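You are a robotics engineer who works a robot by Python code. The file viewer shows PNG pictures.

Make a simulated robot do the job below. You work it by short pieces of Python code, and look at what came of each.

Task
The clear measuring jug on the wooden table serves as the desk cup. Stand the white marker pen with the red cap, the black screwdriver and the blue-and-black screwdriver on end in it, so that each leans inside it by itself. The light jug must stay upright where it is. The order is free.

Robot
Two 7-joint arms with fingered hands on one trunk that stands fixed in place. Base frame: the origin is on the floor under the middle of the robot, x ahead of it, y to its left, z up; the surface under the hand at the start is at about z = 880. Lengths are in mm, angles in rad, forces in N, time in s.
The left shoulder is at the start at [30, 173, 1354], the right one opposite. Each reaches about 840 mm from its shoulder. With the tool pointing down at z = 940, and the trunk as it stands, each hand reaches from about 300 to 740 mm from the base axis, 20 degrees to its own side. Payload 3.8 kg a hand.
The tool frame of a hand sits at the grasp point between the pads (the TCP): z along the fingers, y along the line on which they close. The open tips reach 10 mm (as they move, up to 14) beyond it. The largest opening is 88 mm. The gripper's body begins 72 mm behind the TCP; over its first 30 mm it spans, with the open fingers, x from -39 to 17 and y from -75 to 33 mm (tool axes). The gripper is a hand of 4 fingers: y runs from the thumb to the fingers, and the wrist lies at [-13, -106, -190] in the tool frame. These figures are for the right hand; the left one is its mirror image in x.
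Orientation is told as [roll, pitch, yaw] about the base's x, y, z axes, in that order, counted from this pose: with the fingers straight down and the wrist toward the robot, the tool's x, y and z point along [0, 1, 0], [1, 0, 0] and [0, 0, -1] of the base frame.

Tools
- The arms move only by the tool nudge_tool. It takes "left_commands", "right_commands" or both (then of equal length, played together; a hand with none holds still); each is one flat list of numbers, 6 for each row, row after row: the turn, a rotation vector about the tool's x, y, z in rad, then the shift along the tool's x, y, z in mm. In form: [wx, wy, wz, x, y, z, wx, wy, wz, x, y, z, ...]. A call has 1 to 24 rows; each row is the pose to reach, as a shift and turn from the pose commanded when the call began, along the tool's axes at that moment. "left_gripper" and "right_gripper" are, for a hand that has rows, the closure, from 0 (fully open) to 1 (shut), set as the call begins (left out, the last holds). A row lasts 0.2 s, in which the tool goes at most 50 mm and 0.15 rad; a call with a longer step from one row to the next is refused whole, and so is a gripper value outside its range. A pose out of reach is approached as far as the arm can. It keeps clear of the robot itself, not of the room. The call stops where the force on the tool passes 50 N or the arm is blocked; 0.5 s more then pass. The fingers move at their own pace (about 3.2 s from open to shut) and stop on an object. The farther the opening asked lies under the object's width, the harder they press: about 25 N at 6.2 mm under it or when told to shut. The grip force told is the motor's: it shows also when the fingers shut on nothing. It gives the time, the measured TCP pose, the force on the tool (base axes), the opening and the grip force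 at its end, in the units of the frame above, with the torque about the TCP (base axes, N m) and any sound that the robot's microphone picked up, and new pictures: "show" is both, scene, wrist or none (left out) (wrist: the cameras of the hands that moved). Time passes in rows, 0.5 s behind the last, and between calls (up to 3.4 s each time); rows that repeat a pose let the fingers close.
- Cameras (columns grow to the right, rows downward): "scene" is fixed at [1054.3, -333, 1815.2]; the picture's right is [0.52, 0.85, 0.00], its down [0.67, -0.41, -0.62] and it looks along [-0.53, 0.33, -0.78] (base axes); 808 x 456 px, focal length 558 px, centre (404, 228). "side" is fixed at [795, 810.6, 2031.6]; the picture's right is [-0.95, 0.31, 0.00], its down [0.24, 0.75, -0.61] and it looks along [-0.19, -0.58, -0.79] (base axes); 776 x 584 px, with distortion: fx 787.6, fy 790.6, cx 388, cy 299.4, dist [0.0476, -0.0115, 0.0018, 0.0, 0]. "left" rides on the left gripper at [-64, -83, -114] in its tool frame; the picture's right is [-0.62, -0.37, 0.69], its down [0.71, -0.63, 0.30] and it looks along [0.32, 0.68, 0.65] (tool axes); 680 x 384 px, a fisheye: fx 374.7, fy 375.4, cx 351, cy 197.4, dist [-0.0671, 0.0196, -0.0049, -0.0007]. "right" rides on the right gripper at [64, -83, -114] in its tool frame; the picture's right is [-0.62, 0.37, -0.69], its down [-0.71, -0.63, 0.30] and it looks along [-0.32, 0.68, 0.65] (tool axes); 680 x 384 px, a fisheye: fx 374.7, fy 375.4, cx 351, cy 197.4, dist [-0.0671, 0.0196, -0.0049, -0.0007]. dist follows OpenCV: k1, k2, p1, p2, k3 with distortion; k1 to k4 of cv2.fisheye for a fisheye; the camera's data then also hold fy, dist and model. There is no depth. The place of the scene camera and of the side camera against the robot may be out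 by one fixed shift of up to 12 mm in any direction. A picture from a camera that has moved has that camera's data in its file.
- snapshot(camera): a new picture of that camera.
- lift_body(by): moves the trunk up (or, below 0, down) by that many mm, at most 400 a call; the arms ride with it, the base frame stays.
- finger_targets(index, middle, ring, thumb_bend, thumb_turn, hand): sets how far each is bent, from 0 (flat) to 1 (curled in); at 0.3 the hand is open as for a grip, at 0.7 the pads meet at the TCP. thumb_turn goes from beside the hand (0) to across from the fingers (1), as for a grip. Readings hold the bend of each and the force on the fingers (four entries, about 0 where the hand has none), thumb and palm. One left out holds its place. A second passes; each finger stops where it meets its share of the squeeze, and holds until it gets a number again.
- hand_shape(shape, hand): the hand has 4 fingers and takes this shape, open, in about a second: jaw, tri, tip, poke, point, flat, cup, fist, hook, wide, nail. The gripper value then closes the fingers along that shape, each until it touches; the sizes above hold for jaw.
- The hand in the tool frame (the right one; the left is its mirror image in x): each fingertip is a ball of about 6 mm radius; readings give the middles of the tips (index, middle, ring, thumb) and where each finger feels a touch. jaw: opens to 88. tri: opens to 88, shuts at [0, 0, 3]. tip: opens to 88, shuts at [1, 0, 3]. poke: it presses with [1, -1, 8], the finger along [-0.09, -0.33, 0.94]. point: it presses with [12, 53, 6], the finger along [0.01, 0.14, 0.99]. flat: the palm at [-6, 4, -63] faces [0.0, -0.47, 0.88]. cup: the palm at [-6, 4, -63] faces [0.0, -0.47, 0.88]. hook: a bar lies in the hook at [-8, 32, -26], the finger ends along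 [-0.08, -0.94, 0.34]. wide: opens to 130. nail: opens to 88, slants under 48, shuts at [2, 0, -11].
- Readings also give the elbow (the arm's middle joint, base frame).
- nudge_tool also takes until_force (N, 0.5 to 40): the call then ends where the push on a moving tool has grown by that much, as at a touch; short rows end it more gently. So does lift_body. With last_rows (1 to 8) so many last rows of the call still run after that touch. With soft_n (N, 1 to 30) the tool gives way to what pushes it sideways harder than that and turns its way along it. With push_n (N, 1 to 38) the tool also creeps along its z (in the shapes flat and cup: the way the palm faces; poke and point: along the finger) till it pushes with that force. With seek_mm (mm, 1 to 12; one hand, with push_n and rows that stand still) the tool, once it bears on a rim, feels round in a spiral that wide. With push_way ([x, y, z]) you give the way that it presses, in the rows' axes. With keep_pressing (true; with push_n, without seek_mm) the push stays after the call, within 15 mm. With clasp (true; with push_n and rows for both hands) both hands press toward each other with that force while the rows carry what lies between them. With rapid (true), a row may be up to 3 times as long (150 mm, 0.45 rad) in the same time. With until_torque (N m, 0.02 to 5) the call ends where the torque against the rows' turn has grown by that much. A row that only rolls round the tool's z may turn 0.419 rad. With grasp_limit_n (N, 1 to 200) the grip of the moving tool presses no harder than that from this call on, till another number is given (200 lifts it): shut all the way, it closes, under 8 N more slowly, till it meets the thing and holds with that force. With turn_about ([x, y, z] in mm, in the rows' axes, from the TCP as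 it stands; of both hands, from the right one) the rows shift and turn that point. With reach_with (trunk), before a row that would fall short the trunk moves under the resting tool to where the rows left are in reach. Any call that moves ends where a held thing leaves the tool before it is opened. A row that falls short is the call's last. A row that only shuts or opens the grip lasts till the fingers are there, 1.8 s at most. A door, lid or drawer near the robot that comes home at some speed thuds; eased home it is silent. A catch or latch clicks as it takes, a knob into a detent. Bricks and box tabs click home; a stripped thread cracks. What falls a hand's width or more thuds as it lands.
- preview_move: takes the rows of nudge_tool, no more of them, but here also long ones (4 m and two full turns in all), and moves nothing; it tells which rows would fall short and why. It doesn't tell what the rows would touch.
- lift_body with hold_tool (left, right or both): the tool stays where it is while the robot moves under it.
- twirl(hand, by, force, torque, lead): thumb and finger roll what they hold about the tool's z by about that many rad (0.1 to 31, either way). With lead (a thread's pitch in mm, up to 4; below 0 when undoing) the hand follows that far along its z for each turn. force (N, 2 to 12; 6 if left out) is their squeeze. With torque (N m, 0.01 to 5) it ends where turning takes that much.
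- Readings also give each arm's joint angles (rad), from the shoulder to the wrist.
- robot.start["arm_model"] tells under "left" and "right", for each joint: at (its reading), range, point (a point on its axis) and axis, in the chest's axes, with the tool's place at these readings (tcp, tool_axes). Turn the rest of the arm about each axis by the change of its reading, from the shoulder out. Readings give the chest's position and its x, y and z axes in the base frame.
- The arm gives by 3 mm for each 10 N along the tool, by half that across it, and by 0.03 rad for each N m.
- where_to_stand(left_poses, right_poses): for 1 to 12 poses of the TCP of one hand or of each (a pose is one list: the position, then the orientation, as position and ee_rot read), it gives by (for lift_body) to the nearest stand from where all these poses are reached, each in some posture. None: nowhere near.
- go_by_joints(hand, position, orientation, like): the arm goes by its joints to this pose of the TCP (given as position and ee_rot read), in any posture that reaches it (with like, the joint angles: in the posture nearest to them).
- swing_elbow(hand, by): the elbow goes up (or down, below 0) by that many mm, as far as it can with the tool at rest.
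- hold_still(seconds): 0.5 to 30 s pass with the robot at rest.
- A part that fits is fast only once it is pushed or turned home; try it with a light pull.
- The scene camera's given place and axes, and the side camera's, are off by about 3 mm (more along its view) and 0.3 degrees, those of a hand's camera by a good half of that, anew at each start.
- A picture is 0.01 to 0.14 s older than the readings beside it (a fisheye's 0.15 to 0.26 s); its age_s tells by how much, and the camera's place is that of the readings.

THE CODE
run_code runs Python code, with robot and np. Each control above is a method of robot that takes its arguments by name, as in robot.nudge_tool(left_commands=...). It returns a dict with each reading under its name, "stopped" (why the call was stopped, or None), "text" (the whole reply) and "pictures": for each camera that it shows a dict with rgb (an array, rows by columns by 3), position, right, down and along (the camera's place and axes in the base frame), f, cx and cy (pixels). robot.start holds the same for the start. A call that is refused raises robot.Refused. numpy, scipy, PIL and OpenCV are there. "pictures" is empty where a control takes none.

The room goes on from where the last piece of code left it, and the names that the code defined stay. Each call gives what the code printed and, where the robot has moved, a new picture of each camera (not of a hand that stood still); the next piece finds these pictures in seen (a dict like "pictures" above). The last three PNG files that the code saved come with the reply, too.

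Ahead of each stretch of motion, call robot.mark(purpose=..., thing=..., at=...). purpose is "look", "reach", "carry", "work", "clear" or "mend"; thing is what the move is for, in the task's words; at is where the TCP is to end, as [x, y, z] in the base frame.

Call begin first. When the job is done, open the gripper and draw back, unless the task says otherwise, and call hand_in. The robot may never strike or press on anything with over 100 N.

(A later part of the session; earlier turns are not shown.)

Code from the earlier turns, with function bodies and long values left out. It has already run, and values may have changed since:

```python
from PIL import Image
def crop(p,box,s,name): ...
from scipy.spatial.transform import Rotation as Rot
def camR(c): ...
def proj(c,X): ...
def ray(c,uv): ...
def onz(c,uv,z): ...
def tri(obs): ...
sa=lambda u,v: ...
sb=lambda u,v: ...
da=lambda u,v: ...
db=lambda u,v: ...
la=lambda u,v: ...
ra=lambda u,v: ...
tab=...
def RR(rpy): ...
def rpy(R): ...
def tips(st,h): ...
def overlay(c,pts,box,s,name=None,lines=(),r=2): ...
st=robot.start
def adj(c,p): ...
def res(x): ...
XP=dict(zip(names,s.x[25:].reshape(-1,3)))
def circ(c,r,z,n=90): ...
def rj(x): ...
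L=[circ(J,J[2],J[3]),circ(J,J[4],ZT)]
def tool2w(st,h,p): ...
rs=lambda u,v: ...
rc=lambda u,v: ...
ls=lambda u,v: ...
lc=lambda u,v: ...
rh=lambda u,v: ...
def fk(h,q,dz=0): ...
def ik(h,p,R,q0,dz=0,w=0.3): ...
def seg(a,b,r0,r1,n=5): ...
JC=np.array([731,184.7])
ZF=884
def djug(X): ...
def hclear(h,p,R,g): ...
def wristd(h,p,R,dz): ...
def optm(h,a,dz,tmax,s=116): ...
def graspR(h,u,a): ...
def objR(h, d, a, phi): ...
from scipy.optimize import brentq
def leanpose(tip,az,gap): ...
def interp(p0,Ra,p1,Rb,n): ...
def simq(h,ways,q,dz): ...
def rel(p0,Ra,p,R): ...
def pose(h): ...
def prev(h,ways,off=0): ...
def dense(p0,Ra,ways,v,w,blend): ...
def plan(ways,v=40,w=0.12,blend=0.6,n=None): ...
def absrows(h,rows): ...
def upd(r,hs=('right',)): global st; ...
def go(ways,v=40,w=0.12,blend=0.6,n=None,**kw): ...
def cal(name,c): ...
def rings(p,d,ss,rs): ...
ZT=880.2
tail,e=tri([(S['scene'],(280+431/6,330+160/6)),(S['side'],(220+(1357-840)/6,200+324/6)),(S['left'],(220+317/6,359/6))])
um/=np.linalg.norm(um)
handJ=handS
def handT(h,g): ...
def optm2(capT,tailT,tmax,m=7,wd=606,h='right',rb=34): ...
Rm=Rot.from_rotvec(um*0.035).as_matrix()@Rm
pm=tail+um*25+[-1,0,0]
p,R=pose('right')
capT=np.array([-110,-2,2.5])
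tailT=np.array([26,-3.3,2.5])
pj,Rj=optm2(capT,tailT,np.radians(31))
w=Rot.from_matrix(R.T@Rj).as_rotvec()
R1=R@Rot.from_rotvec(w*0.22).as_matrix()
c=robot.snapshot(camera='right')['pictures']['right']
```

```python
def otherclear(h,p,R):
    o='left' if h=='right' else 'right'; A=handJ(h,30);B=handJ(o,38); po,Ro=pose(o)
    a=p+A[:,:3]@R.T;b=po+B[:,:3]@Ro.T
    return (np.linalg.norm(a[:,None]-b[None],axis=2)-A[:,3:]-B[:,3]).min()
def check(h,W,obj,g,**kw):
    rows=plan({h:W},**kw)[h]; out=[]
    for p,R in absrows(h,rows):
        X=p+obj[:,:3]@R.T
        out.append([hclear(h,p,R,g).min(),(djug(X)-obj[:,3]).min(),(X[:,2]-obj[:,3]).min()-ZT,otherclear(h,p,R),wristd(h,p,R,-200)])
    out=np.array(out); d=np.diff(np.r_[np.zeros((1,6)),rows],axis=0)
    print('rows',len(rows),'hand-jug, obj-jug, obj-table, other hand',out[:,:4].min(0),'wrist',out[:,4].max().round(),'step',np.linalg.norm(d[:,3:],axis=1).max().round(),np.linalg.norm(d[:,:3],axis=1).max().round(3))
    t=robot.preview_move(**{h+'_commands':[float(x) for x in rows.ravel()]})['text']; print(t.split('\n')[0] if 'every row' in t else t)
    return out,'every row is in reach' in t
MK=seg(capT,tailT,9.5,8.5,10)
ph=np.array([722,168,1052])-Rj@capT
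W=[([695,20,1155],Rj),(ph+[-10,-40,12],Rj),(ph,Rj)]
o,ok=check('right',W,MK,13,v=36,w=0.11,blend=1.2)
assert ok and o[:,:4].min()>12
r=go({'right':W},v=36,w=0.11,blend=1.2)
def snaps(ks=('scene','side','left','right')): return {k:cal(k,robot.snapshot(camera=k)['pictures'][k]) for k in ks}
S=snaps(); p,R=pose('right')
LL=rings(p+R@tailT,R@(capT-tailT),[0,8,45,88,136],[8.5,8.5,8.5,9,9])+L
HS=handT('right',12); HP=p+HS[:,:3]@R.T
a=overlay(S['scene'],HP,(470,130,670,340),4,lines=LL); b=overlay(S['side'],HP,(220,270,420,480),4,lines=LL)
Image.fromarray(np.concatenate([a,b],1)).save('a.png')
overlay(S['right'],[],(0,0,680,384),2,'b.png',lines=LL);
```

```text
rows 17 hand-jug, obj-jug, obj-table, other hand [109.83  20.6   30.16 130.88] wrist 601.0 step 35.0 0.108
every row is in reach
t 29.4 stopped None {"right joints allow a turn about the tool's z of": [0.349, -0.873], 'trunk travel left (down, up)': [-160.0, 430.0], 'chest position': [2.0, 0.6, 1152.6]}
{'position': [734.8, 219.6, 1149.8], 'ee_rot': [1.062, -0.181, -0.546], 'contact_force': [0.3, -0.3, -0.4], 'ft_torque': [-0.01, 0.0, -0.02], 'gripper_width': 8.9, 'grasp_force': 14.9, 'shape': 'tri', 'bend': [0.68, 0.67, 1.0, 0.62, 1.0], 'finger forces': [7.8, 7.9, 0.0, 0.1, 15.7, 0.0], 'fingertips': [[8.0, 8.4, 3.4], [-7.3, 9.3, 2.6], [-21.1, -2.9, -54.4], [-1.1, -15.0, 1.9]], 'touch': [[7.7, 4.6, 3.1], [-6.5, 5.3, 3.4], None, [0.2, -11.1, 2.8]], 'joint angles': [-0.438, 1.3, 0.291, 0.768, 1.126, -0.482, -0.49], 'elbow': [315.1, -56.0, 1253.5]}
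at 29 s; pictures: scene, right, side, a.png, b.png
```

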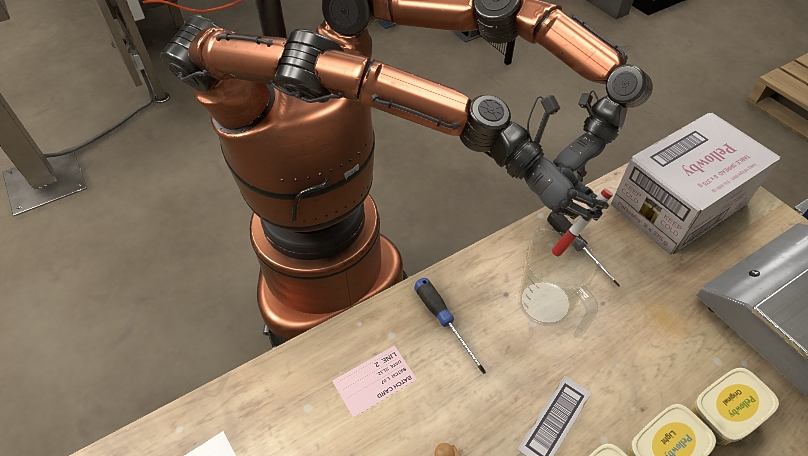

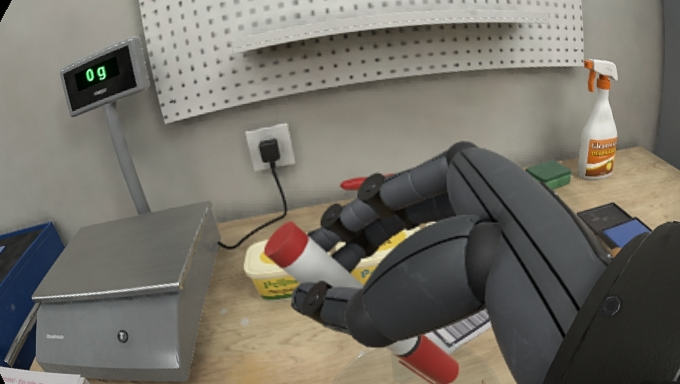

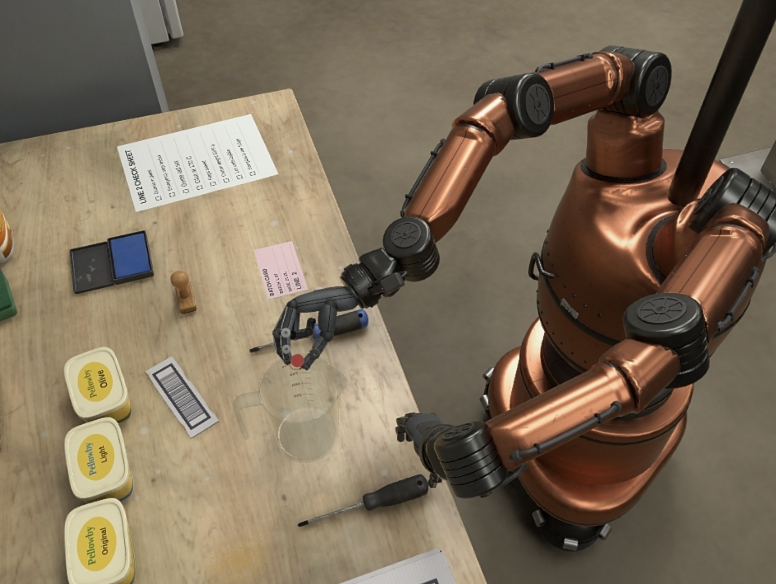

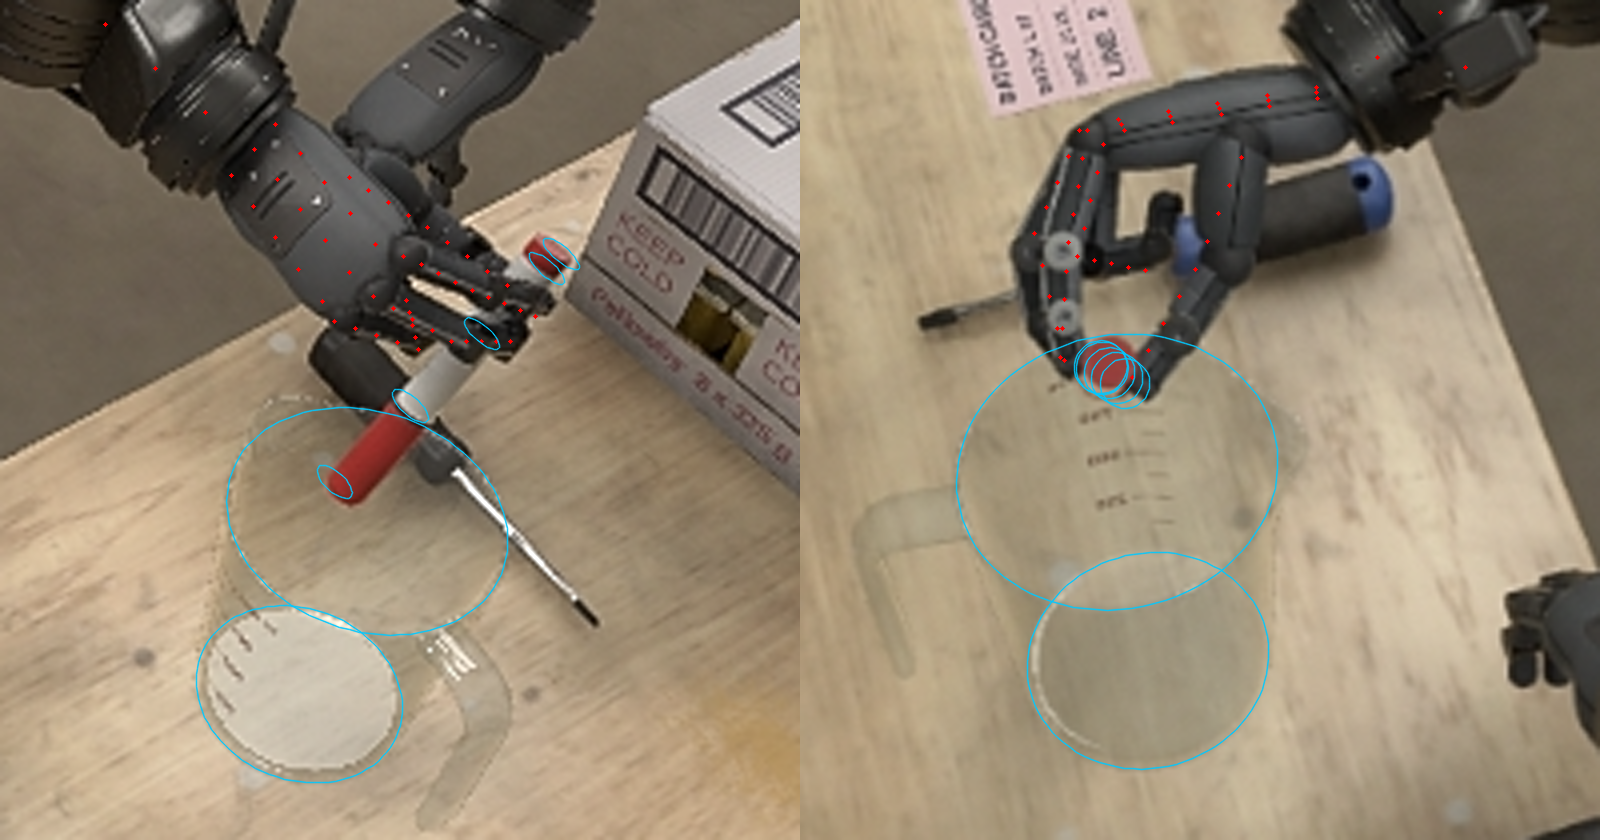

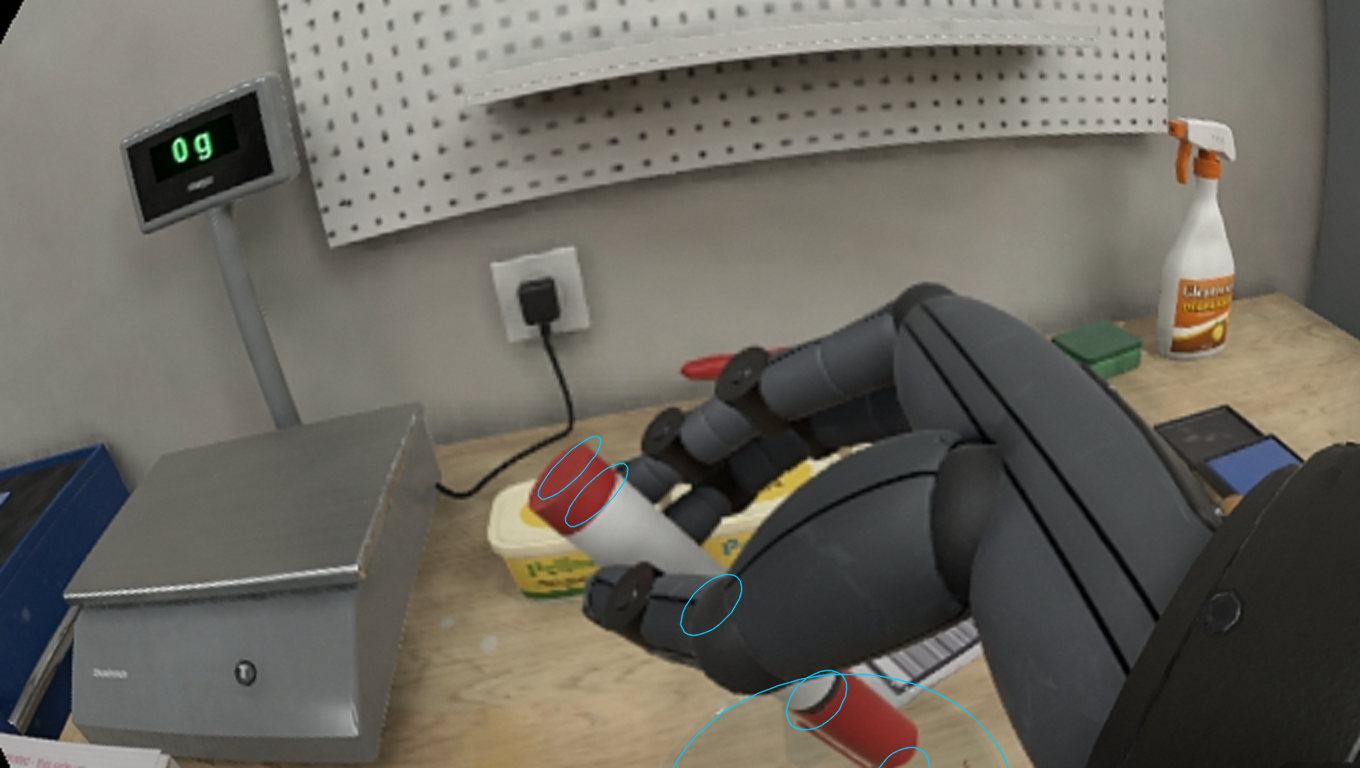

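```python
cap,e=tri([(S['scene'],(470+340/4,130+496/4)),(S['right'],(893/2,744/2))]); capT=R.T@(cap-p); print(cap,e,capT)
tailT=np.array([25,-5,2.5]); capT=tailT+(capT-tailT)/np.linalg.norm(capT-tailT)*136; MK=seg(capT,tailT,9.5,8.5,10)
pj,Rj=optm2(capT,tailT,np.radians(33),m=6,wd=604)
W=[(pj+[0,6,35],Rj),(pj,Rj)]
o,ok=check('right',W,MK,13,v=15,w=0.08)
print(o[:,:2].T)
assert ok and o[:,:4].min()>4
r=go({'right':W},v=15,w=0.08)
S=snaps(); p,R=pose('right'); print(hclear('right',p,R,13).min(),hclear('right',p,R,22).min(),p+R@capT)
a=overlay(S['scene'],[],(470,190,630,340),5,lines=L); b=overlay(S['side'],[],(220,320,380,470),5,lines=L)
Image.fromarray(np.concatenate([a,b],1)).save('a.png')
overlay(S['right'],[],(0,0,680,384),2,'b.png',lines=L);
```

```text
[ 730.13  165.71 1055.35] [2.47 2.47] [-108.53    6.6     5.02]
drop 43 [ 732.07  207.83 1027.3 ] [ 1.01 -0.11 -0.31] dir [ 0.01 -0.54 -0.84] wd 600 cap [731.87 150.71 932.37] tail [ 729.98  224.69 1046.48]
rows 11 hand-jug, obj-jug, obj-table, other hand [  6.     6.59  42.67 102.03] wrist 601.0 step 14.0 0.038
every row is in reach
[[107.23  98.41  85.33  72.5   59.79  47.32  35.62  25.79  18.34   9.95   6.  ]
 [ 33.15  28.54  24.85  22.59  20.36  18.15  15.85  13.06   9.86   7.68   6.59]]
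t 32.1 stopped None {"right joints allow a turn about the tool's z of": [0.0, 0.0], 'trunk travel left (down, up)': [-160.0, 430.0], 'chest position': [2.0, 0.7, 1152.6]}
{'position': [733.3, 205.3, 1026.6], 'ee_rot': [1.015, -0.11, -0.314], 'contact_force': [0.0, -0.4, 0.7], 'ft_torque': [0.0, 0.04, -0.01], 'gripper_width': 8.9, 'grasp_force': 15.6, 'shape': 'tri', 'bend': [0.68, 0.67, 1.0, 0.62, 1.0], 'finger forces': [8.6, 6.9, 0.0, 0.0, 15.7, 0.1], 'fingertips': [[8.0, 8.4, 3.4], [-7.3, 9.3, 2.6], [-21.1, -2.9, -54.4], [0.0, -14.5, 2.6]], 'touch': [[8.1, 4.9, 3.0], [-6.9, 5.4, 3.5], None, [-0.4, -12.7, 2.8]], 'joint angles': [-0.237, 1.454, 0.421, 0.782, 0.745, -0.223, -0.354], 'elbow': [340.9, -87.6, 1188.7]}
3.544943541576055 3.544943541576055 [733.1  148.6  931.42]
at 32 s; pictures: scene, right, side, a.png, b.png
```

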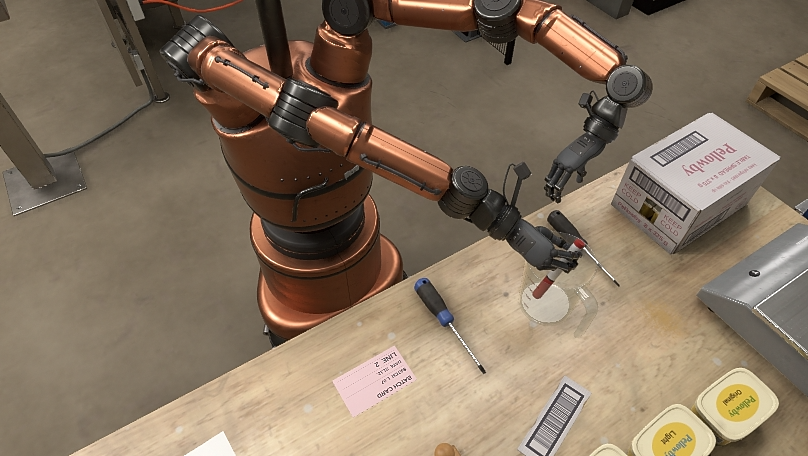

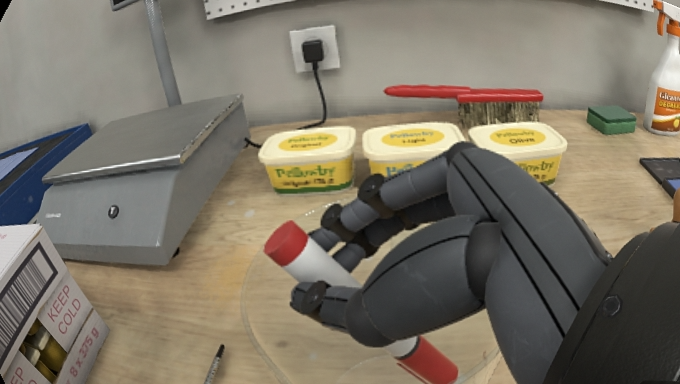

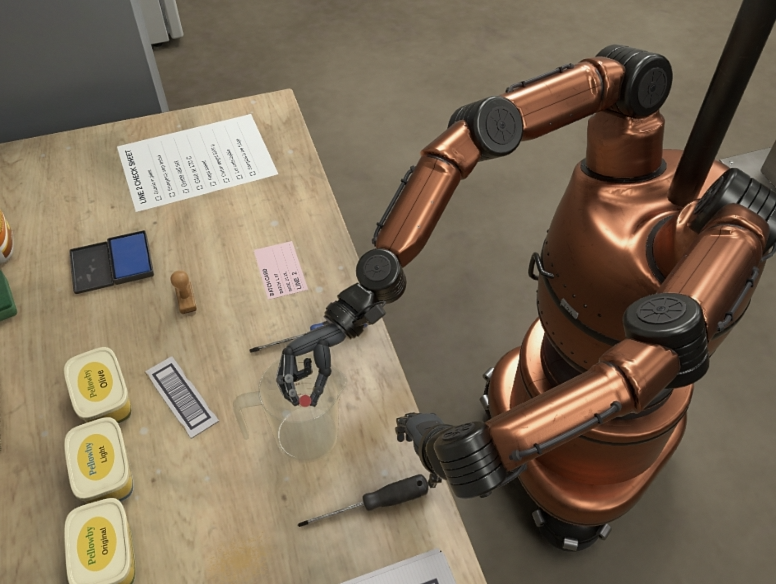

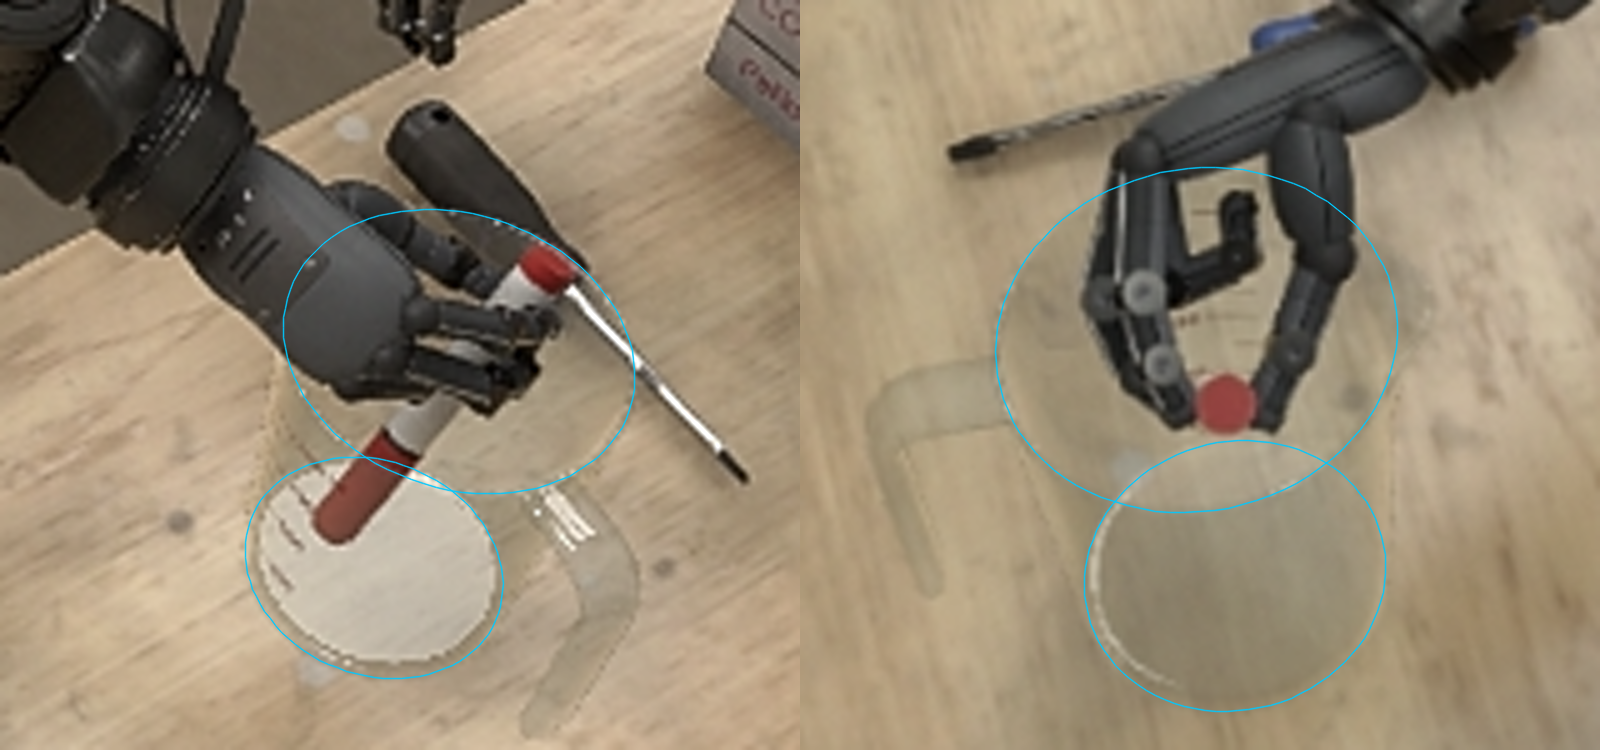

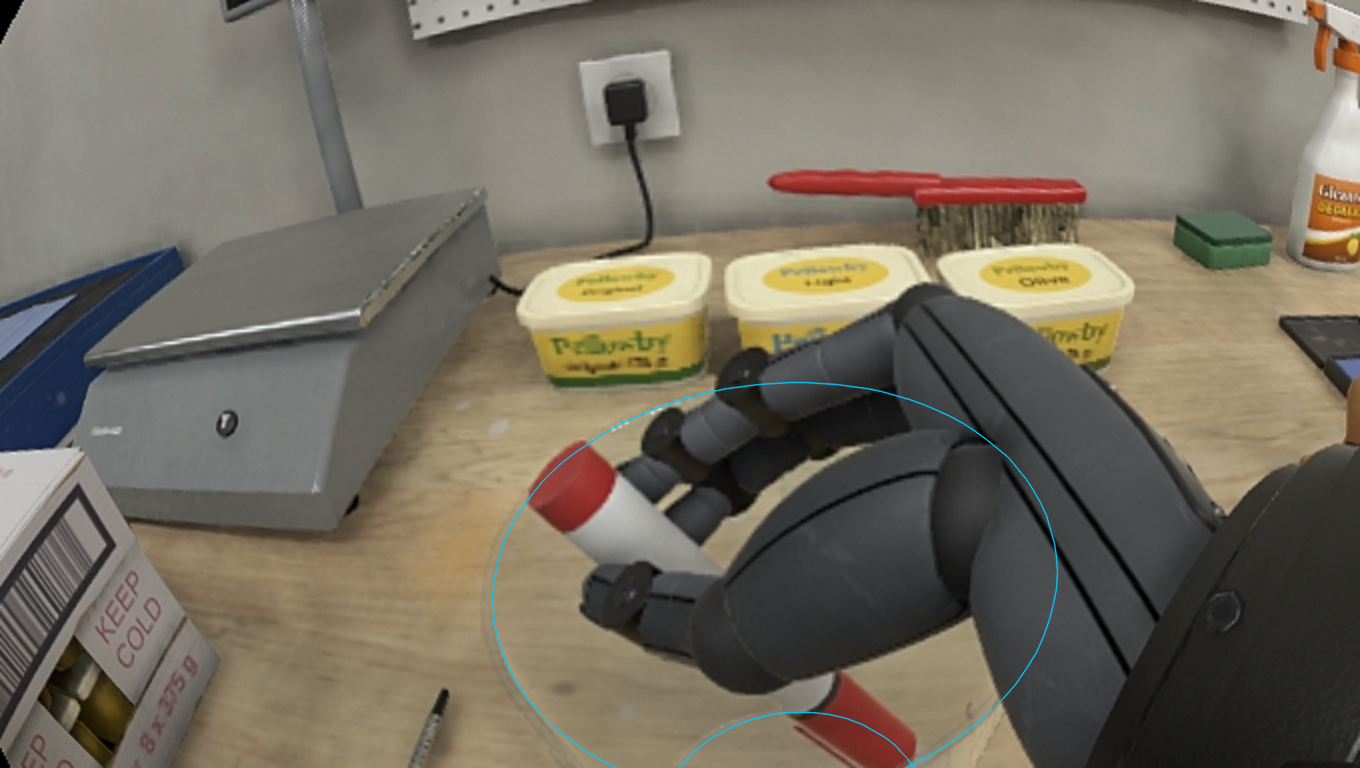

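```python
robot.mark(purpose='clear',thing='white marker pen with the red cap',at=[725,195,1085])
r=upd(robot.nudge_tool(right_commands=[0]*6,right_gripper=0.66))
def look(lines=None,hand='right'):
    global S
    S=snaps(); lines=L if lines is None else lines
    a=overlay(S['scene'],[],(470,180,630,340),5,lines=lines); b=overlay(S['side'],[],(220,310,380,470),5,lines=lines)
    Image.fromarray(np.concatenate([a,b],1)).save('a.png')
    if hand: overlay(S[hand],[],(0,0,680,384),2,'b.png',lines=lines)
look()
```

```text
t 33.3 stopped None {"right joints allow a turn about the tool's z of": [0.0, 0.0], 'trunk travel left (down, up)': [-160.0, 430.0], 'chest position': [2.0, 0.7, 1152.6]}
{'position': [733.3, 205.4, 1026.7], 'ee_rot': [1.015, -0.11, -0.314], 'contact_force': [0.2, -0.8, -0.8], 'mean force': [-0.12, 0.2, -0.05], 'ft_torque': [-0.01, 0.01, 0.02], 'gripper_width': 31.0, 'grasp_force': 0.0, 'shape': 'tri', 'bend': [0.56, 0.56, 0.96, 0.55, 1.0], 'finger forces': [0.0, 0.0, 0.0, 0.0, 0.0, 0.1], 'fingertips': [[6.5, 20.9, 2.5], [-6.7, 21.1, 2.6], [-21.1, -5.6, -47.8], [-0.6, -21.3, 1.8]], 'joint angles': [-0.239, 1.452, 0.421, 0.782, 0.747, -0.223, -0.354], 'elbow': [340.9, -87.6, 1188.7]}
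at 33 s; pictures: scene, right, side, a.png, b.png
```

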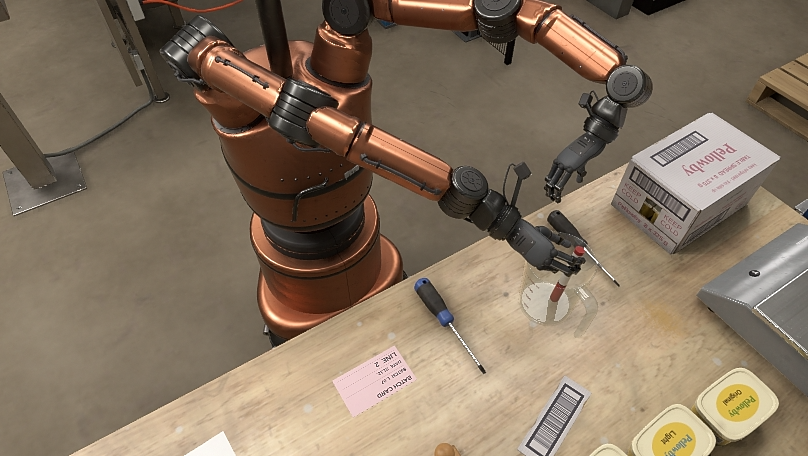

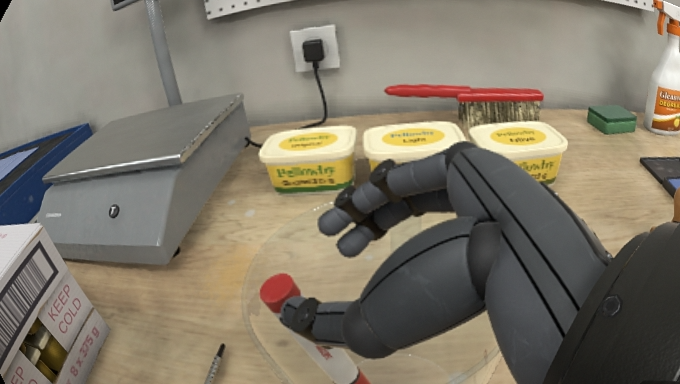

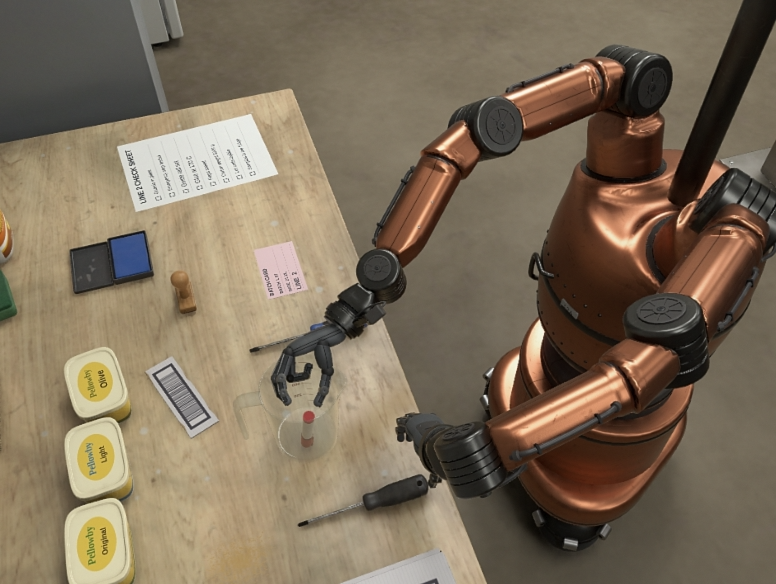

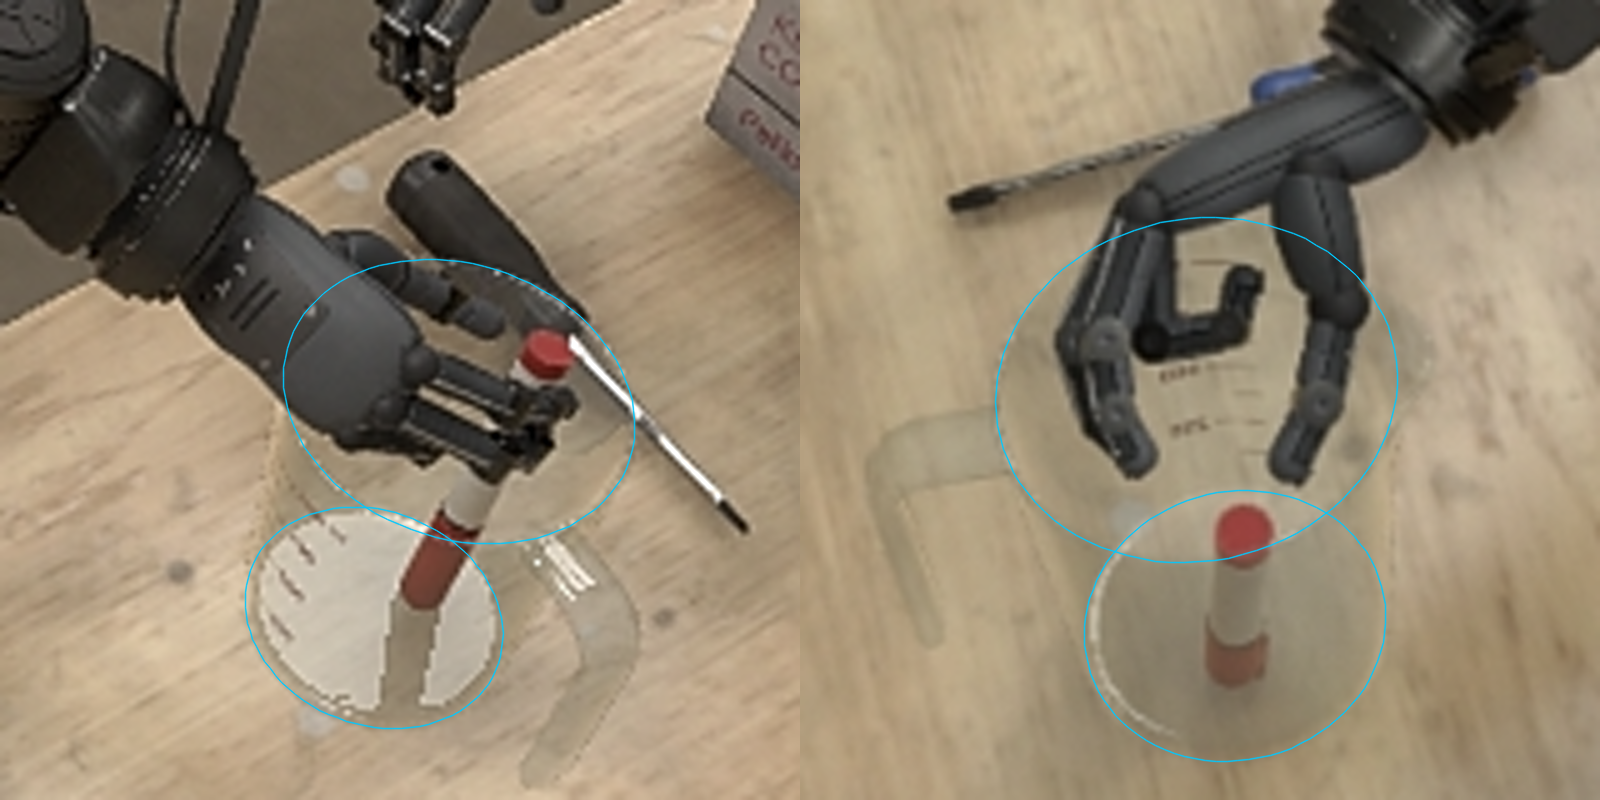

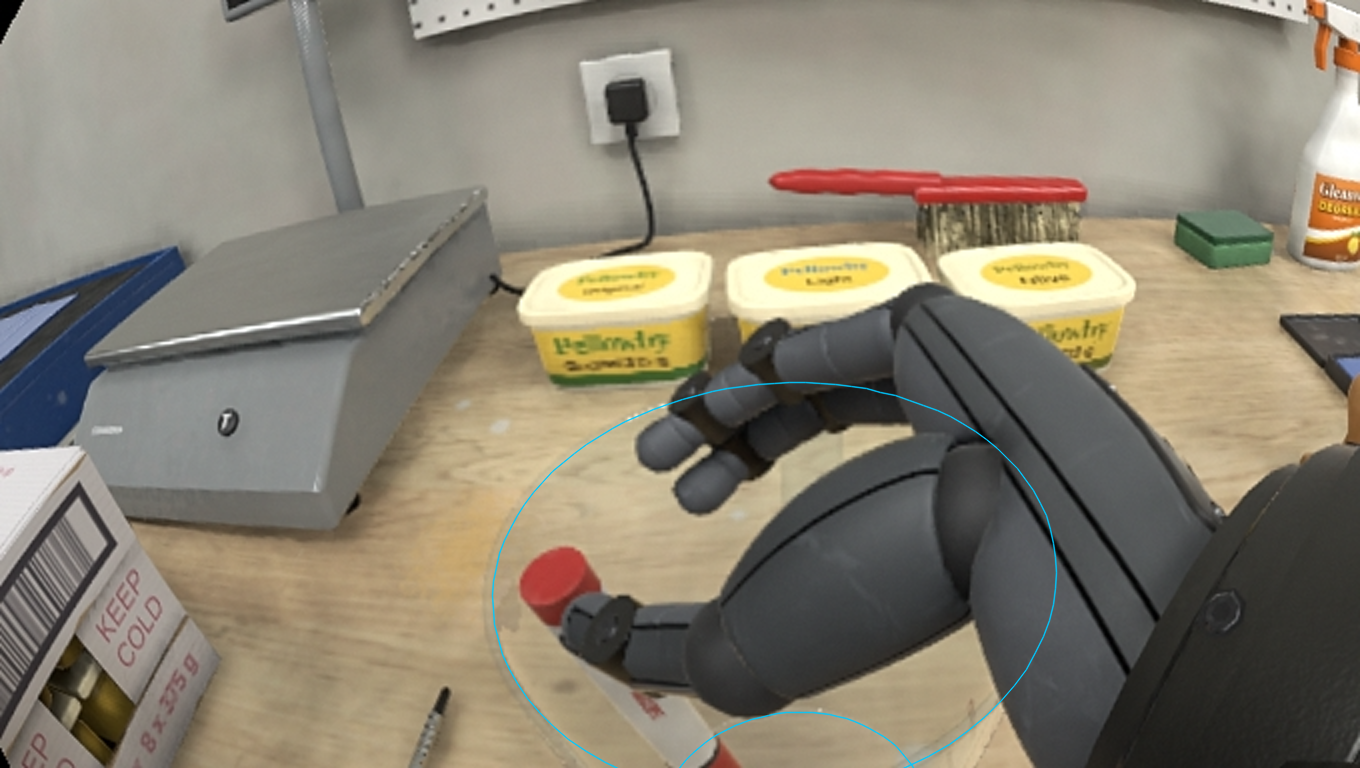

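```python
mt,e=tri([(S['scene'],(470+550/5,180+347/5)),(S['side'],(220+(1245-800)/5,310+532/5)),(S['right'],(553/2,574/2))]); print(mt,e)
mb,e=tri([(S['scene'],(470+419/5,180+594/5)),(S['side'],(220+(1235-800)/5,310+663/5))]); print(mb,e,np.linalg.norm(mt-mb))
OBS=seg(mb,mt,10,9,25)
SDs=np.r_[np.arange(0,106,5.),116,124,132,145,158,170,182,192,199.]; SDr=np.r_[np.full(22,3.),11,13,12.5,15.5,17.3,17.5,17,16.5,16]
def sdist(A,B): return (np.linalg.norm(A[:,None,:3]-B[None,:,:3],axis=2)-A[:,3:]-B[:,3]).min()
def leanpose(tip,az,gap):
    D=lambda t:np.array([np.sin(t)*np.cos(az),np.sin(t)*np.sin(az),np.cos(t)])
    ss=np.linspace(110,199,60); rr=np.interp(ss,SDs,SDr)
    f=lambda t:(djug(tip+ss[:,None]*D(t))-rr).min()-gap
    t=0.1
    while f(t)>0: t+=0.02
    t=brentq(f,t-0.02,t); return -D(t),t
def place(A,p,R): return np.c_[p+A[:,:3]@R.T,A[:,3]]
h='right'
for az in(40,50,60,130,140,150):
    for back in(15,25,38):
        A=np.radians(az); tip=np.r_[JC-back*np.array([np.cos(A),np.sin(A)]),ZF]
        d,t=leanpose(tip,A,1); p=tip-d*182; out=[]
        for phi in np.radians(np.arange(-80,81,5)):
            R=objR(h,d,0.02,phi)
            if wristd(h,p,R,-200)<598: out.append((float(round(hclear(h,p,R,32).min(),1)),round(np.degrees(phi)),round(wristd(h,p,R,-200))))
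        print(az,back,'lean',round(np.degrees(t)),'to marker',round(sdist(np.c_[tip-SDs[:,None]*d,SDr],OBS),1),max(out) if out else None)
```

```text
[ 728.65  232.5  1018.88] [0.99 0.26 1.02]
[734.89 202.01 887.07] [0.16 0.16] 135.43884401169197
40 15 lean 20 to marker 11.5 None
40 25 lean 23 to marker 10.9 None
40 38 lean 27 to marker 10.7 None
50 15 lean 20 to marker 6.8 None
50 25 lean 23 to marker 6.8 None
50 38 lean 27 to marker 6.6 None
60 15 lean 20 to marker 1.8 None
60 25 lean 23 to marker 1.6 None
60 38 lean 27 to marker 0.7 None
130 15 lean 20 to marker 4.6 (12.5, -5, 598)
130 25 lean 23 to marker 4.3 (11.3, -10, 590)
130 38 lean 27 to marker 3.3 (6.0, -25, 577)
140 15 lean 20 to marker 9.9 (10.5, -5, 593)
140 25 lean 23 to marker 9.7 (10.2, -5, 595)
140 38 lean 27 to marker 9.3 (5.6, -10, 589)
150 15 lean 20 to marker 11.7 (8.7, -5, 590)
150 25 lean 23 to marker 13.8 (8.3, -5, 593)
150 38 lean 27 to marker 13.1 (2.3, -5, 597)
at 33 s; pictures: none, as the robot has not moved
```

```python
p,R=pose('right')
NO=np.array([[0,0,0,1.]])
W=[(p+[-3,2,25],R),(p+[-20,-20,58],R)]
o,ok=check('right',W,NO,22,v=28); print(o[:,0]); assert ok and o[:,0].min()>4
r=go({'right':W},v=28)
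btip=np.array([786,-1.2,883.5]); bdir=np.array([-200,3.2,15.3]); bdir/=np.linalg.norm(bdir)
pb=btip+bdir*184; Rb=graspR('right',-bdir,np.radians(-3)); print(pb)
robot.mark(purpose='reach',thing='blue-and-black screwdriver',at=[float(x) for x in pb])
p,R=pose('right'); w=Rot.from_matrix(R.T@Rb).as_rotvec(); f=lambda s:R@Rot.from_rotvec(w*s).as_matrix()
W=[([640,80,1075],f(0.4)),(pb+[0,3,90],f(0.92)),(pb+[0,0,48],Rb)]
o,ok=check('right',W,NO,38,blend=1.2); print(o[:,0]); assert ok and o[:,[0,3]].min()>15
r=go({'right':W},blend=1.2,right_gripper=0.3)
S=snaps(); overlay(S['right'],[XP[k] for k in tab]+[XP['blue_hole']],(0,0,680,384),2,'b.png',lines=rings(btip,bdir,SDs[::2],SDr[::2])+L);
```

```text
rows 5 hand-jug, obj-jug, obj-table, other hand [  9.82  35.97 152.63 103.77] wrist 599.0 step 22.0 0.0
every row is in reach
[ 9.82 20.47 34.29 41.42 45.87]
t 34.6 stopped None {"right joints allow a turn about the tool's z of": [0.0, -1.222], 'trunk travel left (down, up)': [-160.0, 430.0], 'chest position': [1.9, 0.6, 1152.6]}
{'position': [712.9, 188.4, 1085.3], 'ee_rot': [1.018, -0.111, -0.316], 'contact_force': [-0.8, 0.4, 0.8], 'ft_torque': [-0.02, -0.03, 0.0], 'gripper_width': 31.2, 'grasp_force': 0.1, 'shape': 'tri', 'bend': [0.56, 0.56, 0.95, 0.55, 1.0], 'finger forces': [0.1, 0.0, 0.0, 0.1, 0.1, 0.0], 'fingertips': [[6.5, 20.9, 2.5], [-6.7, 21.1, 2.6], [-21.3, -5.8, -46.9], [-0.6, -21.3, 1.8]], 'joint angles': [-0.202, 1.239, 0.438, 1.049, 0.749, -0.295, -0.318], 'elbow': [336.1, -125.8, 1249.1]}
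[602.56   1.74 897.53]
rows 19 hand-jug, obj-jug, obj-table, other hand [ 41.78  52.24  64.33 114.27] wrist 598.0 step 20.0 0.117
every row is in reach
[ 43.72  41.78  43.04  47.04  46.28  49.09  54.08  58.67  61.62  64.23  68.22  74.26  81.42  87.49  92.81  99.07 106.42 111.07 113.39]
t 39.0 stopped None {"right joints allow a turn about the tool's z of": [2.967, -0.175], 'trunk travel left (down, up)': [-160.0, 430.0], 'chest position': [2.0, 0.6, 1152.6]}
{'position': [604.0, -1.7, 946.4], 'ee_rot': [0.057, 0.007, 1.559], 'contact_force': [-0.3, -0.2, -0.6], 'ft_torque': [0.0, -0.03, 0.01], 'gripper_width': 59.6, 'grasp_force': 0.0, 'shape': 'tri', 'bend': [0.42, 0.42, 0.95, 0.45, 0.99], 'finger forces': [0.0, 0.0, 0.1, 0.1, 0.1, 0.1], 'fingertips': [[7.0, 36.9, 2.9], [-7.5, 37.2, 3.4], [-21.3, -5.8, -46.9], [0.2, -37.0, 1.9]], 'joint angles': [0.089, 1.3, 0.513, 0.794, -0.223, 1.115, -1.367], 'elbow': [347.9, -202.9, 1198.7]}
at 39 s; pictures: scene, right, side, b.png
```

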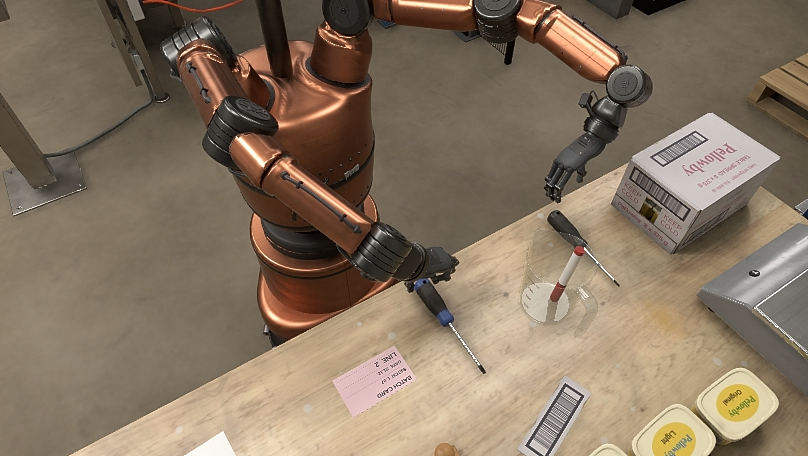

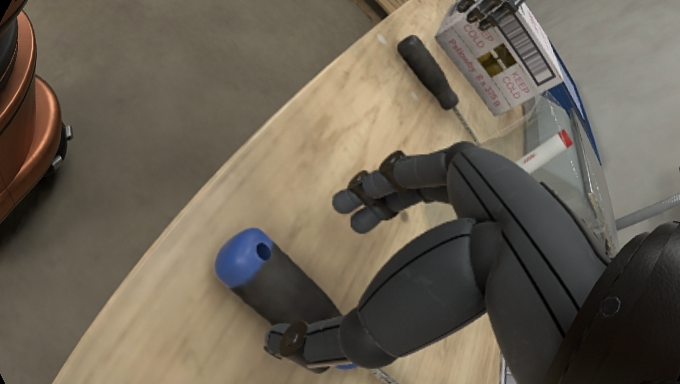

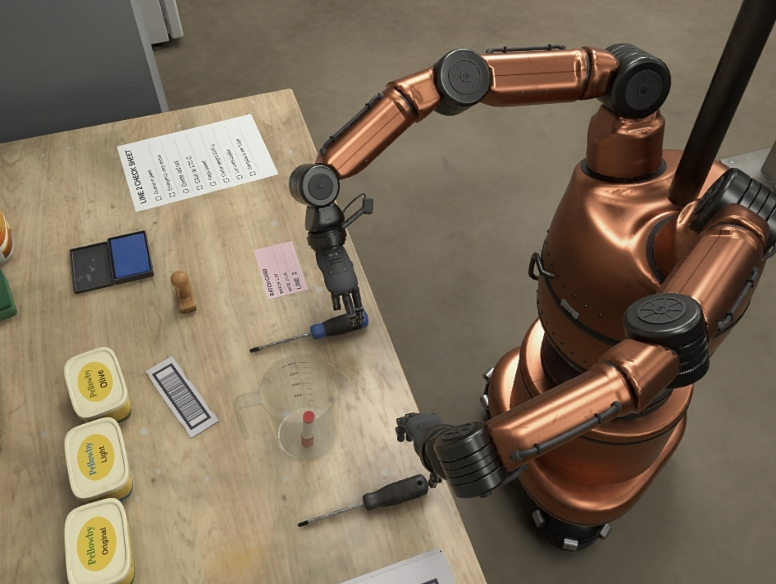

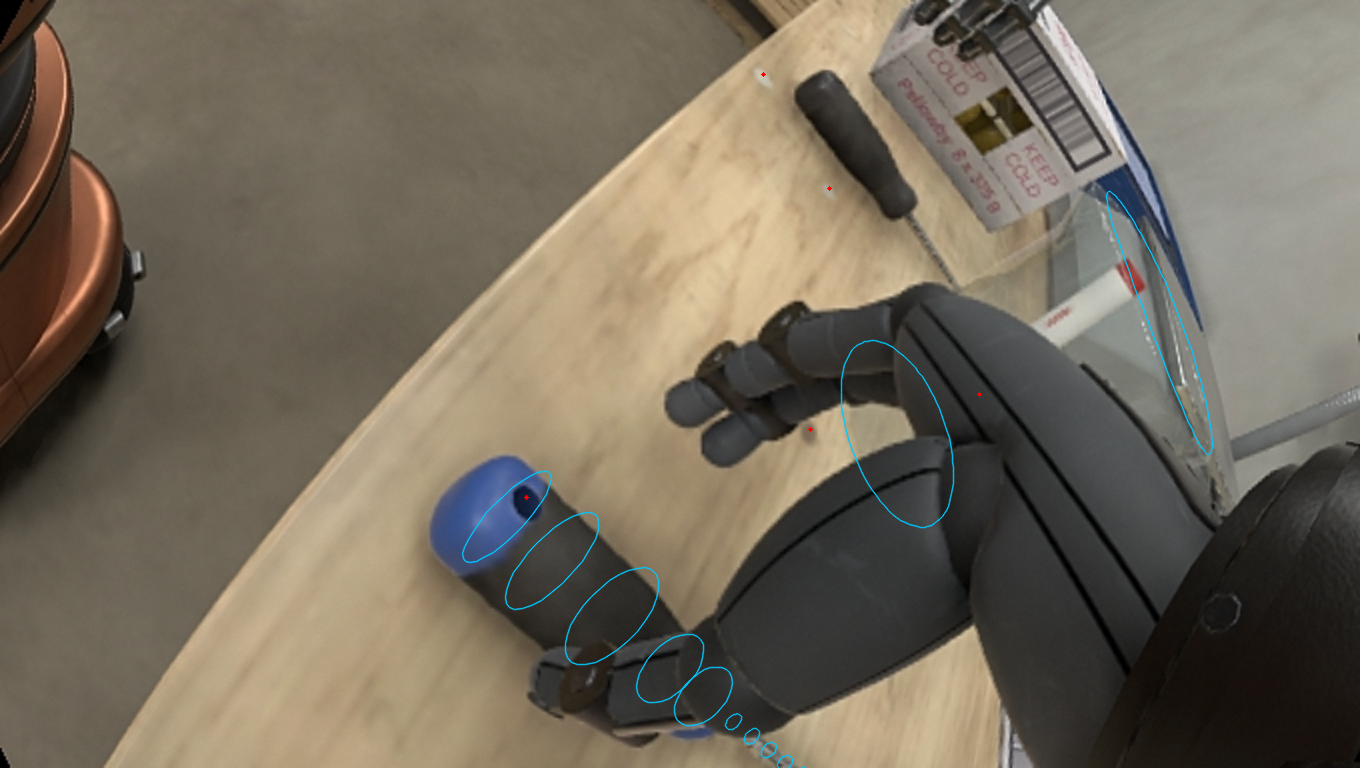

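```python
pb=np.array([603.5,1.0,895.0])
r=go({'right':[(pb,Rb)]},v=18)
r=upd(robot.nudge_tool(right_commands=[0]*6,right_gripper=1.0,grasp_limit_n=25))
print(tips(st,'right'))
c=robot.snapshot(camera='right')['pictures']['right']; crop(c,(240,170,480,384),4,'a.png')
```

```text
t 40.4 stopped None {"right joints allow a turn about the tool's z of": [2.967, -0.175], 'trunk travel left (down, up)': [-160.0, 430.0], 'chest position': [2.0, 0.5, 1152.6]}
{'position': [601.4, 1.9, 894.5], 'ee_rot': [0.052, 0.0, 1.56], 'contact_force': [0.6, -0.5, -1.1], 'ft_torque': [0.01, 0.02, 0.01], 'gripper_width': 59.6, 'grasp_force': 0.0, 'shape': 'tri', 'bend': [0.42, 0.42, 0.95, 0.45, 0.99], 'finger forces': [0.1, 0.0, 0.0, 0.0, 0.0, 0.0], 'fingertips': [[7.0, 36.9, 2.9], [-7.5, 37.2, 3.4], [-21.3, -5.8, -46.9], [0.2, -37.0, 1.9]], 'joint angles': [0.108, 1.395, 0.506, 0.771, -0.229, 1.052, -1.417], 'elbow': [352.2, -199.9, 1171.6]}
t 42.7 stopped None {"right joints allow a turn about the tool's z of": [2.967, -0.175], 'trunk travel left (down, up)': [-160.0, 430.0], 'chest position': [2.0, 0.7, 1152.6]}
{'position': [602.5, 2.7, 894.0], 'ee_rot': [0.053, -0.001, 1.56], 'contact_force': [0.0, 0.5, 0.2], 'mean force': [-0.27, 0.26, 0.1], 'ft_torque': [0.02, 0.0, 0.05], 'gripper_width': 23.1, 'grasp_force': 19.6, 'shape': 'tri', 'bend': [0.62, 0.59, 0.99, 0.58, 1.0], 'finger forces': [7.8, 10.3, 0.1, 0.0, 14.4, 0.0], 'fingertips': [[6.6, 15.6, 3.0], [-9.7, 18.4, 4.9], [-21.0, -6.2, -51.2], [0.1, -19.1, 2.2]], 'touch': [[6.3, 13.8, 3.0], [-7.9, 14.9, 3.4], None, [0.0, -15.9, -0.4]], 'joint angles': [0.108, 1.396, 0.506, 0.766, -0.229, 1.054, -1.419], 'elbow': [352.2, -199.9, 1171.6]}
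[[595.92  18.37 891.37]
 [612.12  21.   888.61]
 [626.11  -3.81 944.01]
 [602.08 -16.39 891.79]]
at 43 s; pictures: scene, right, side, a.png
```

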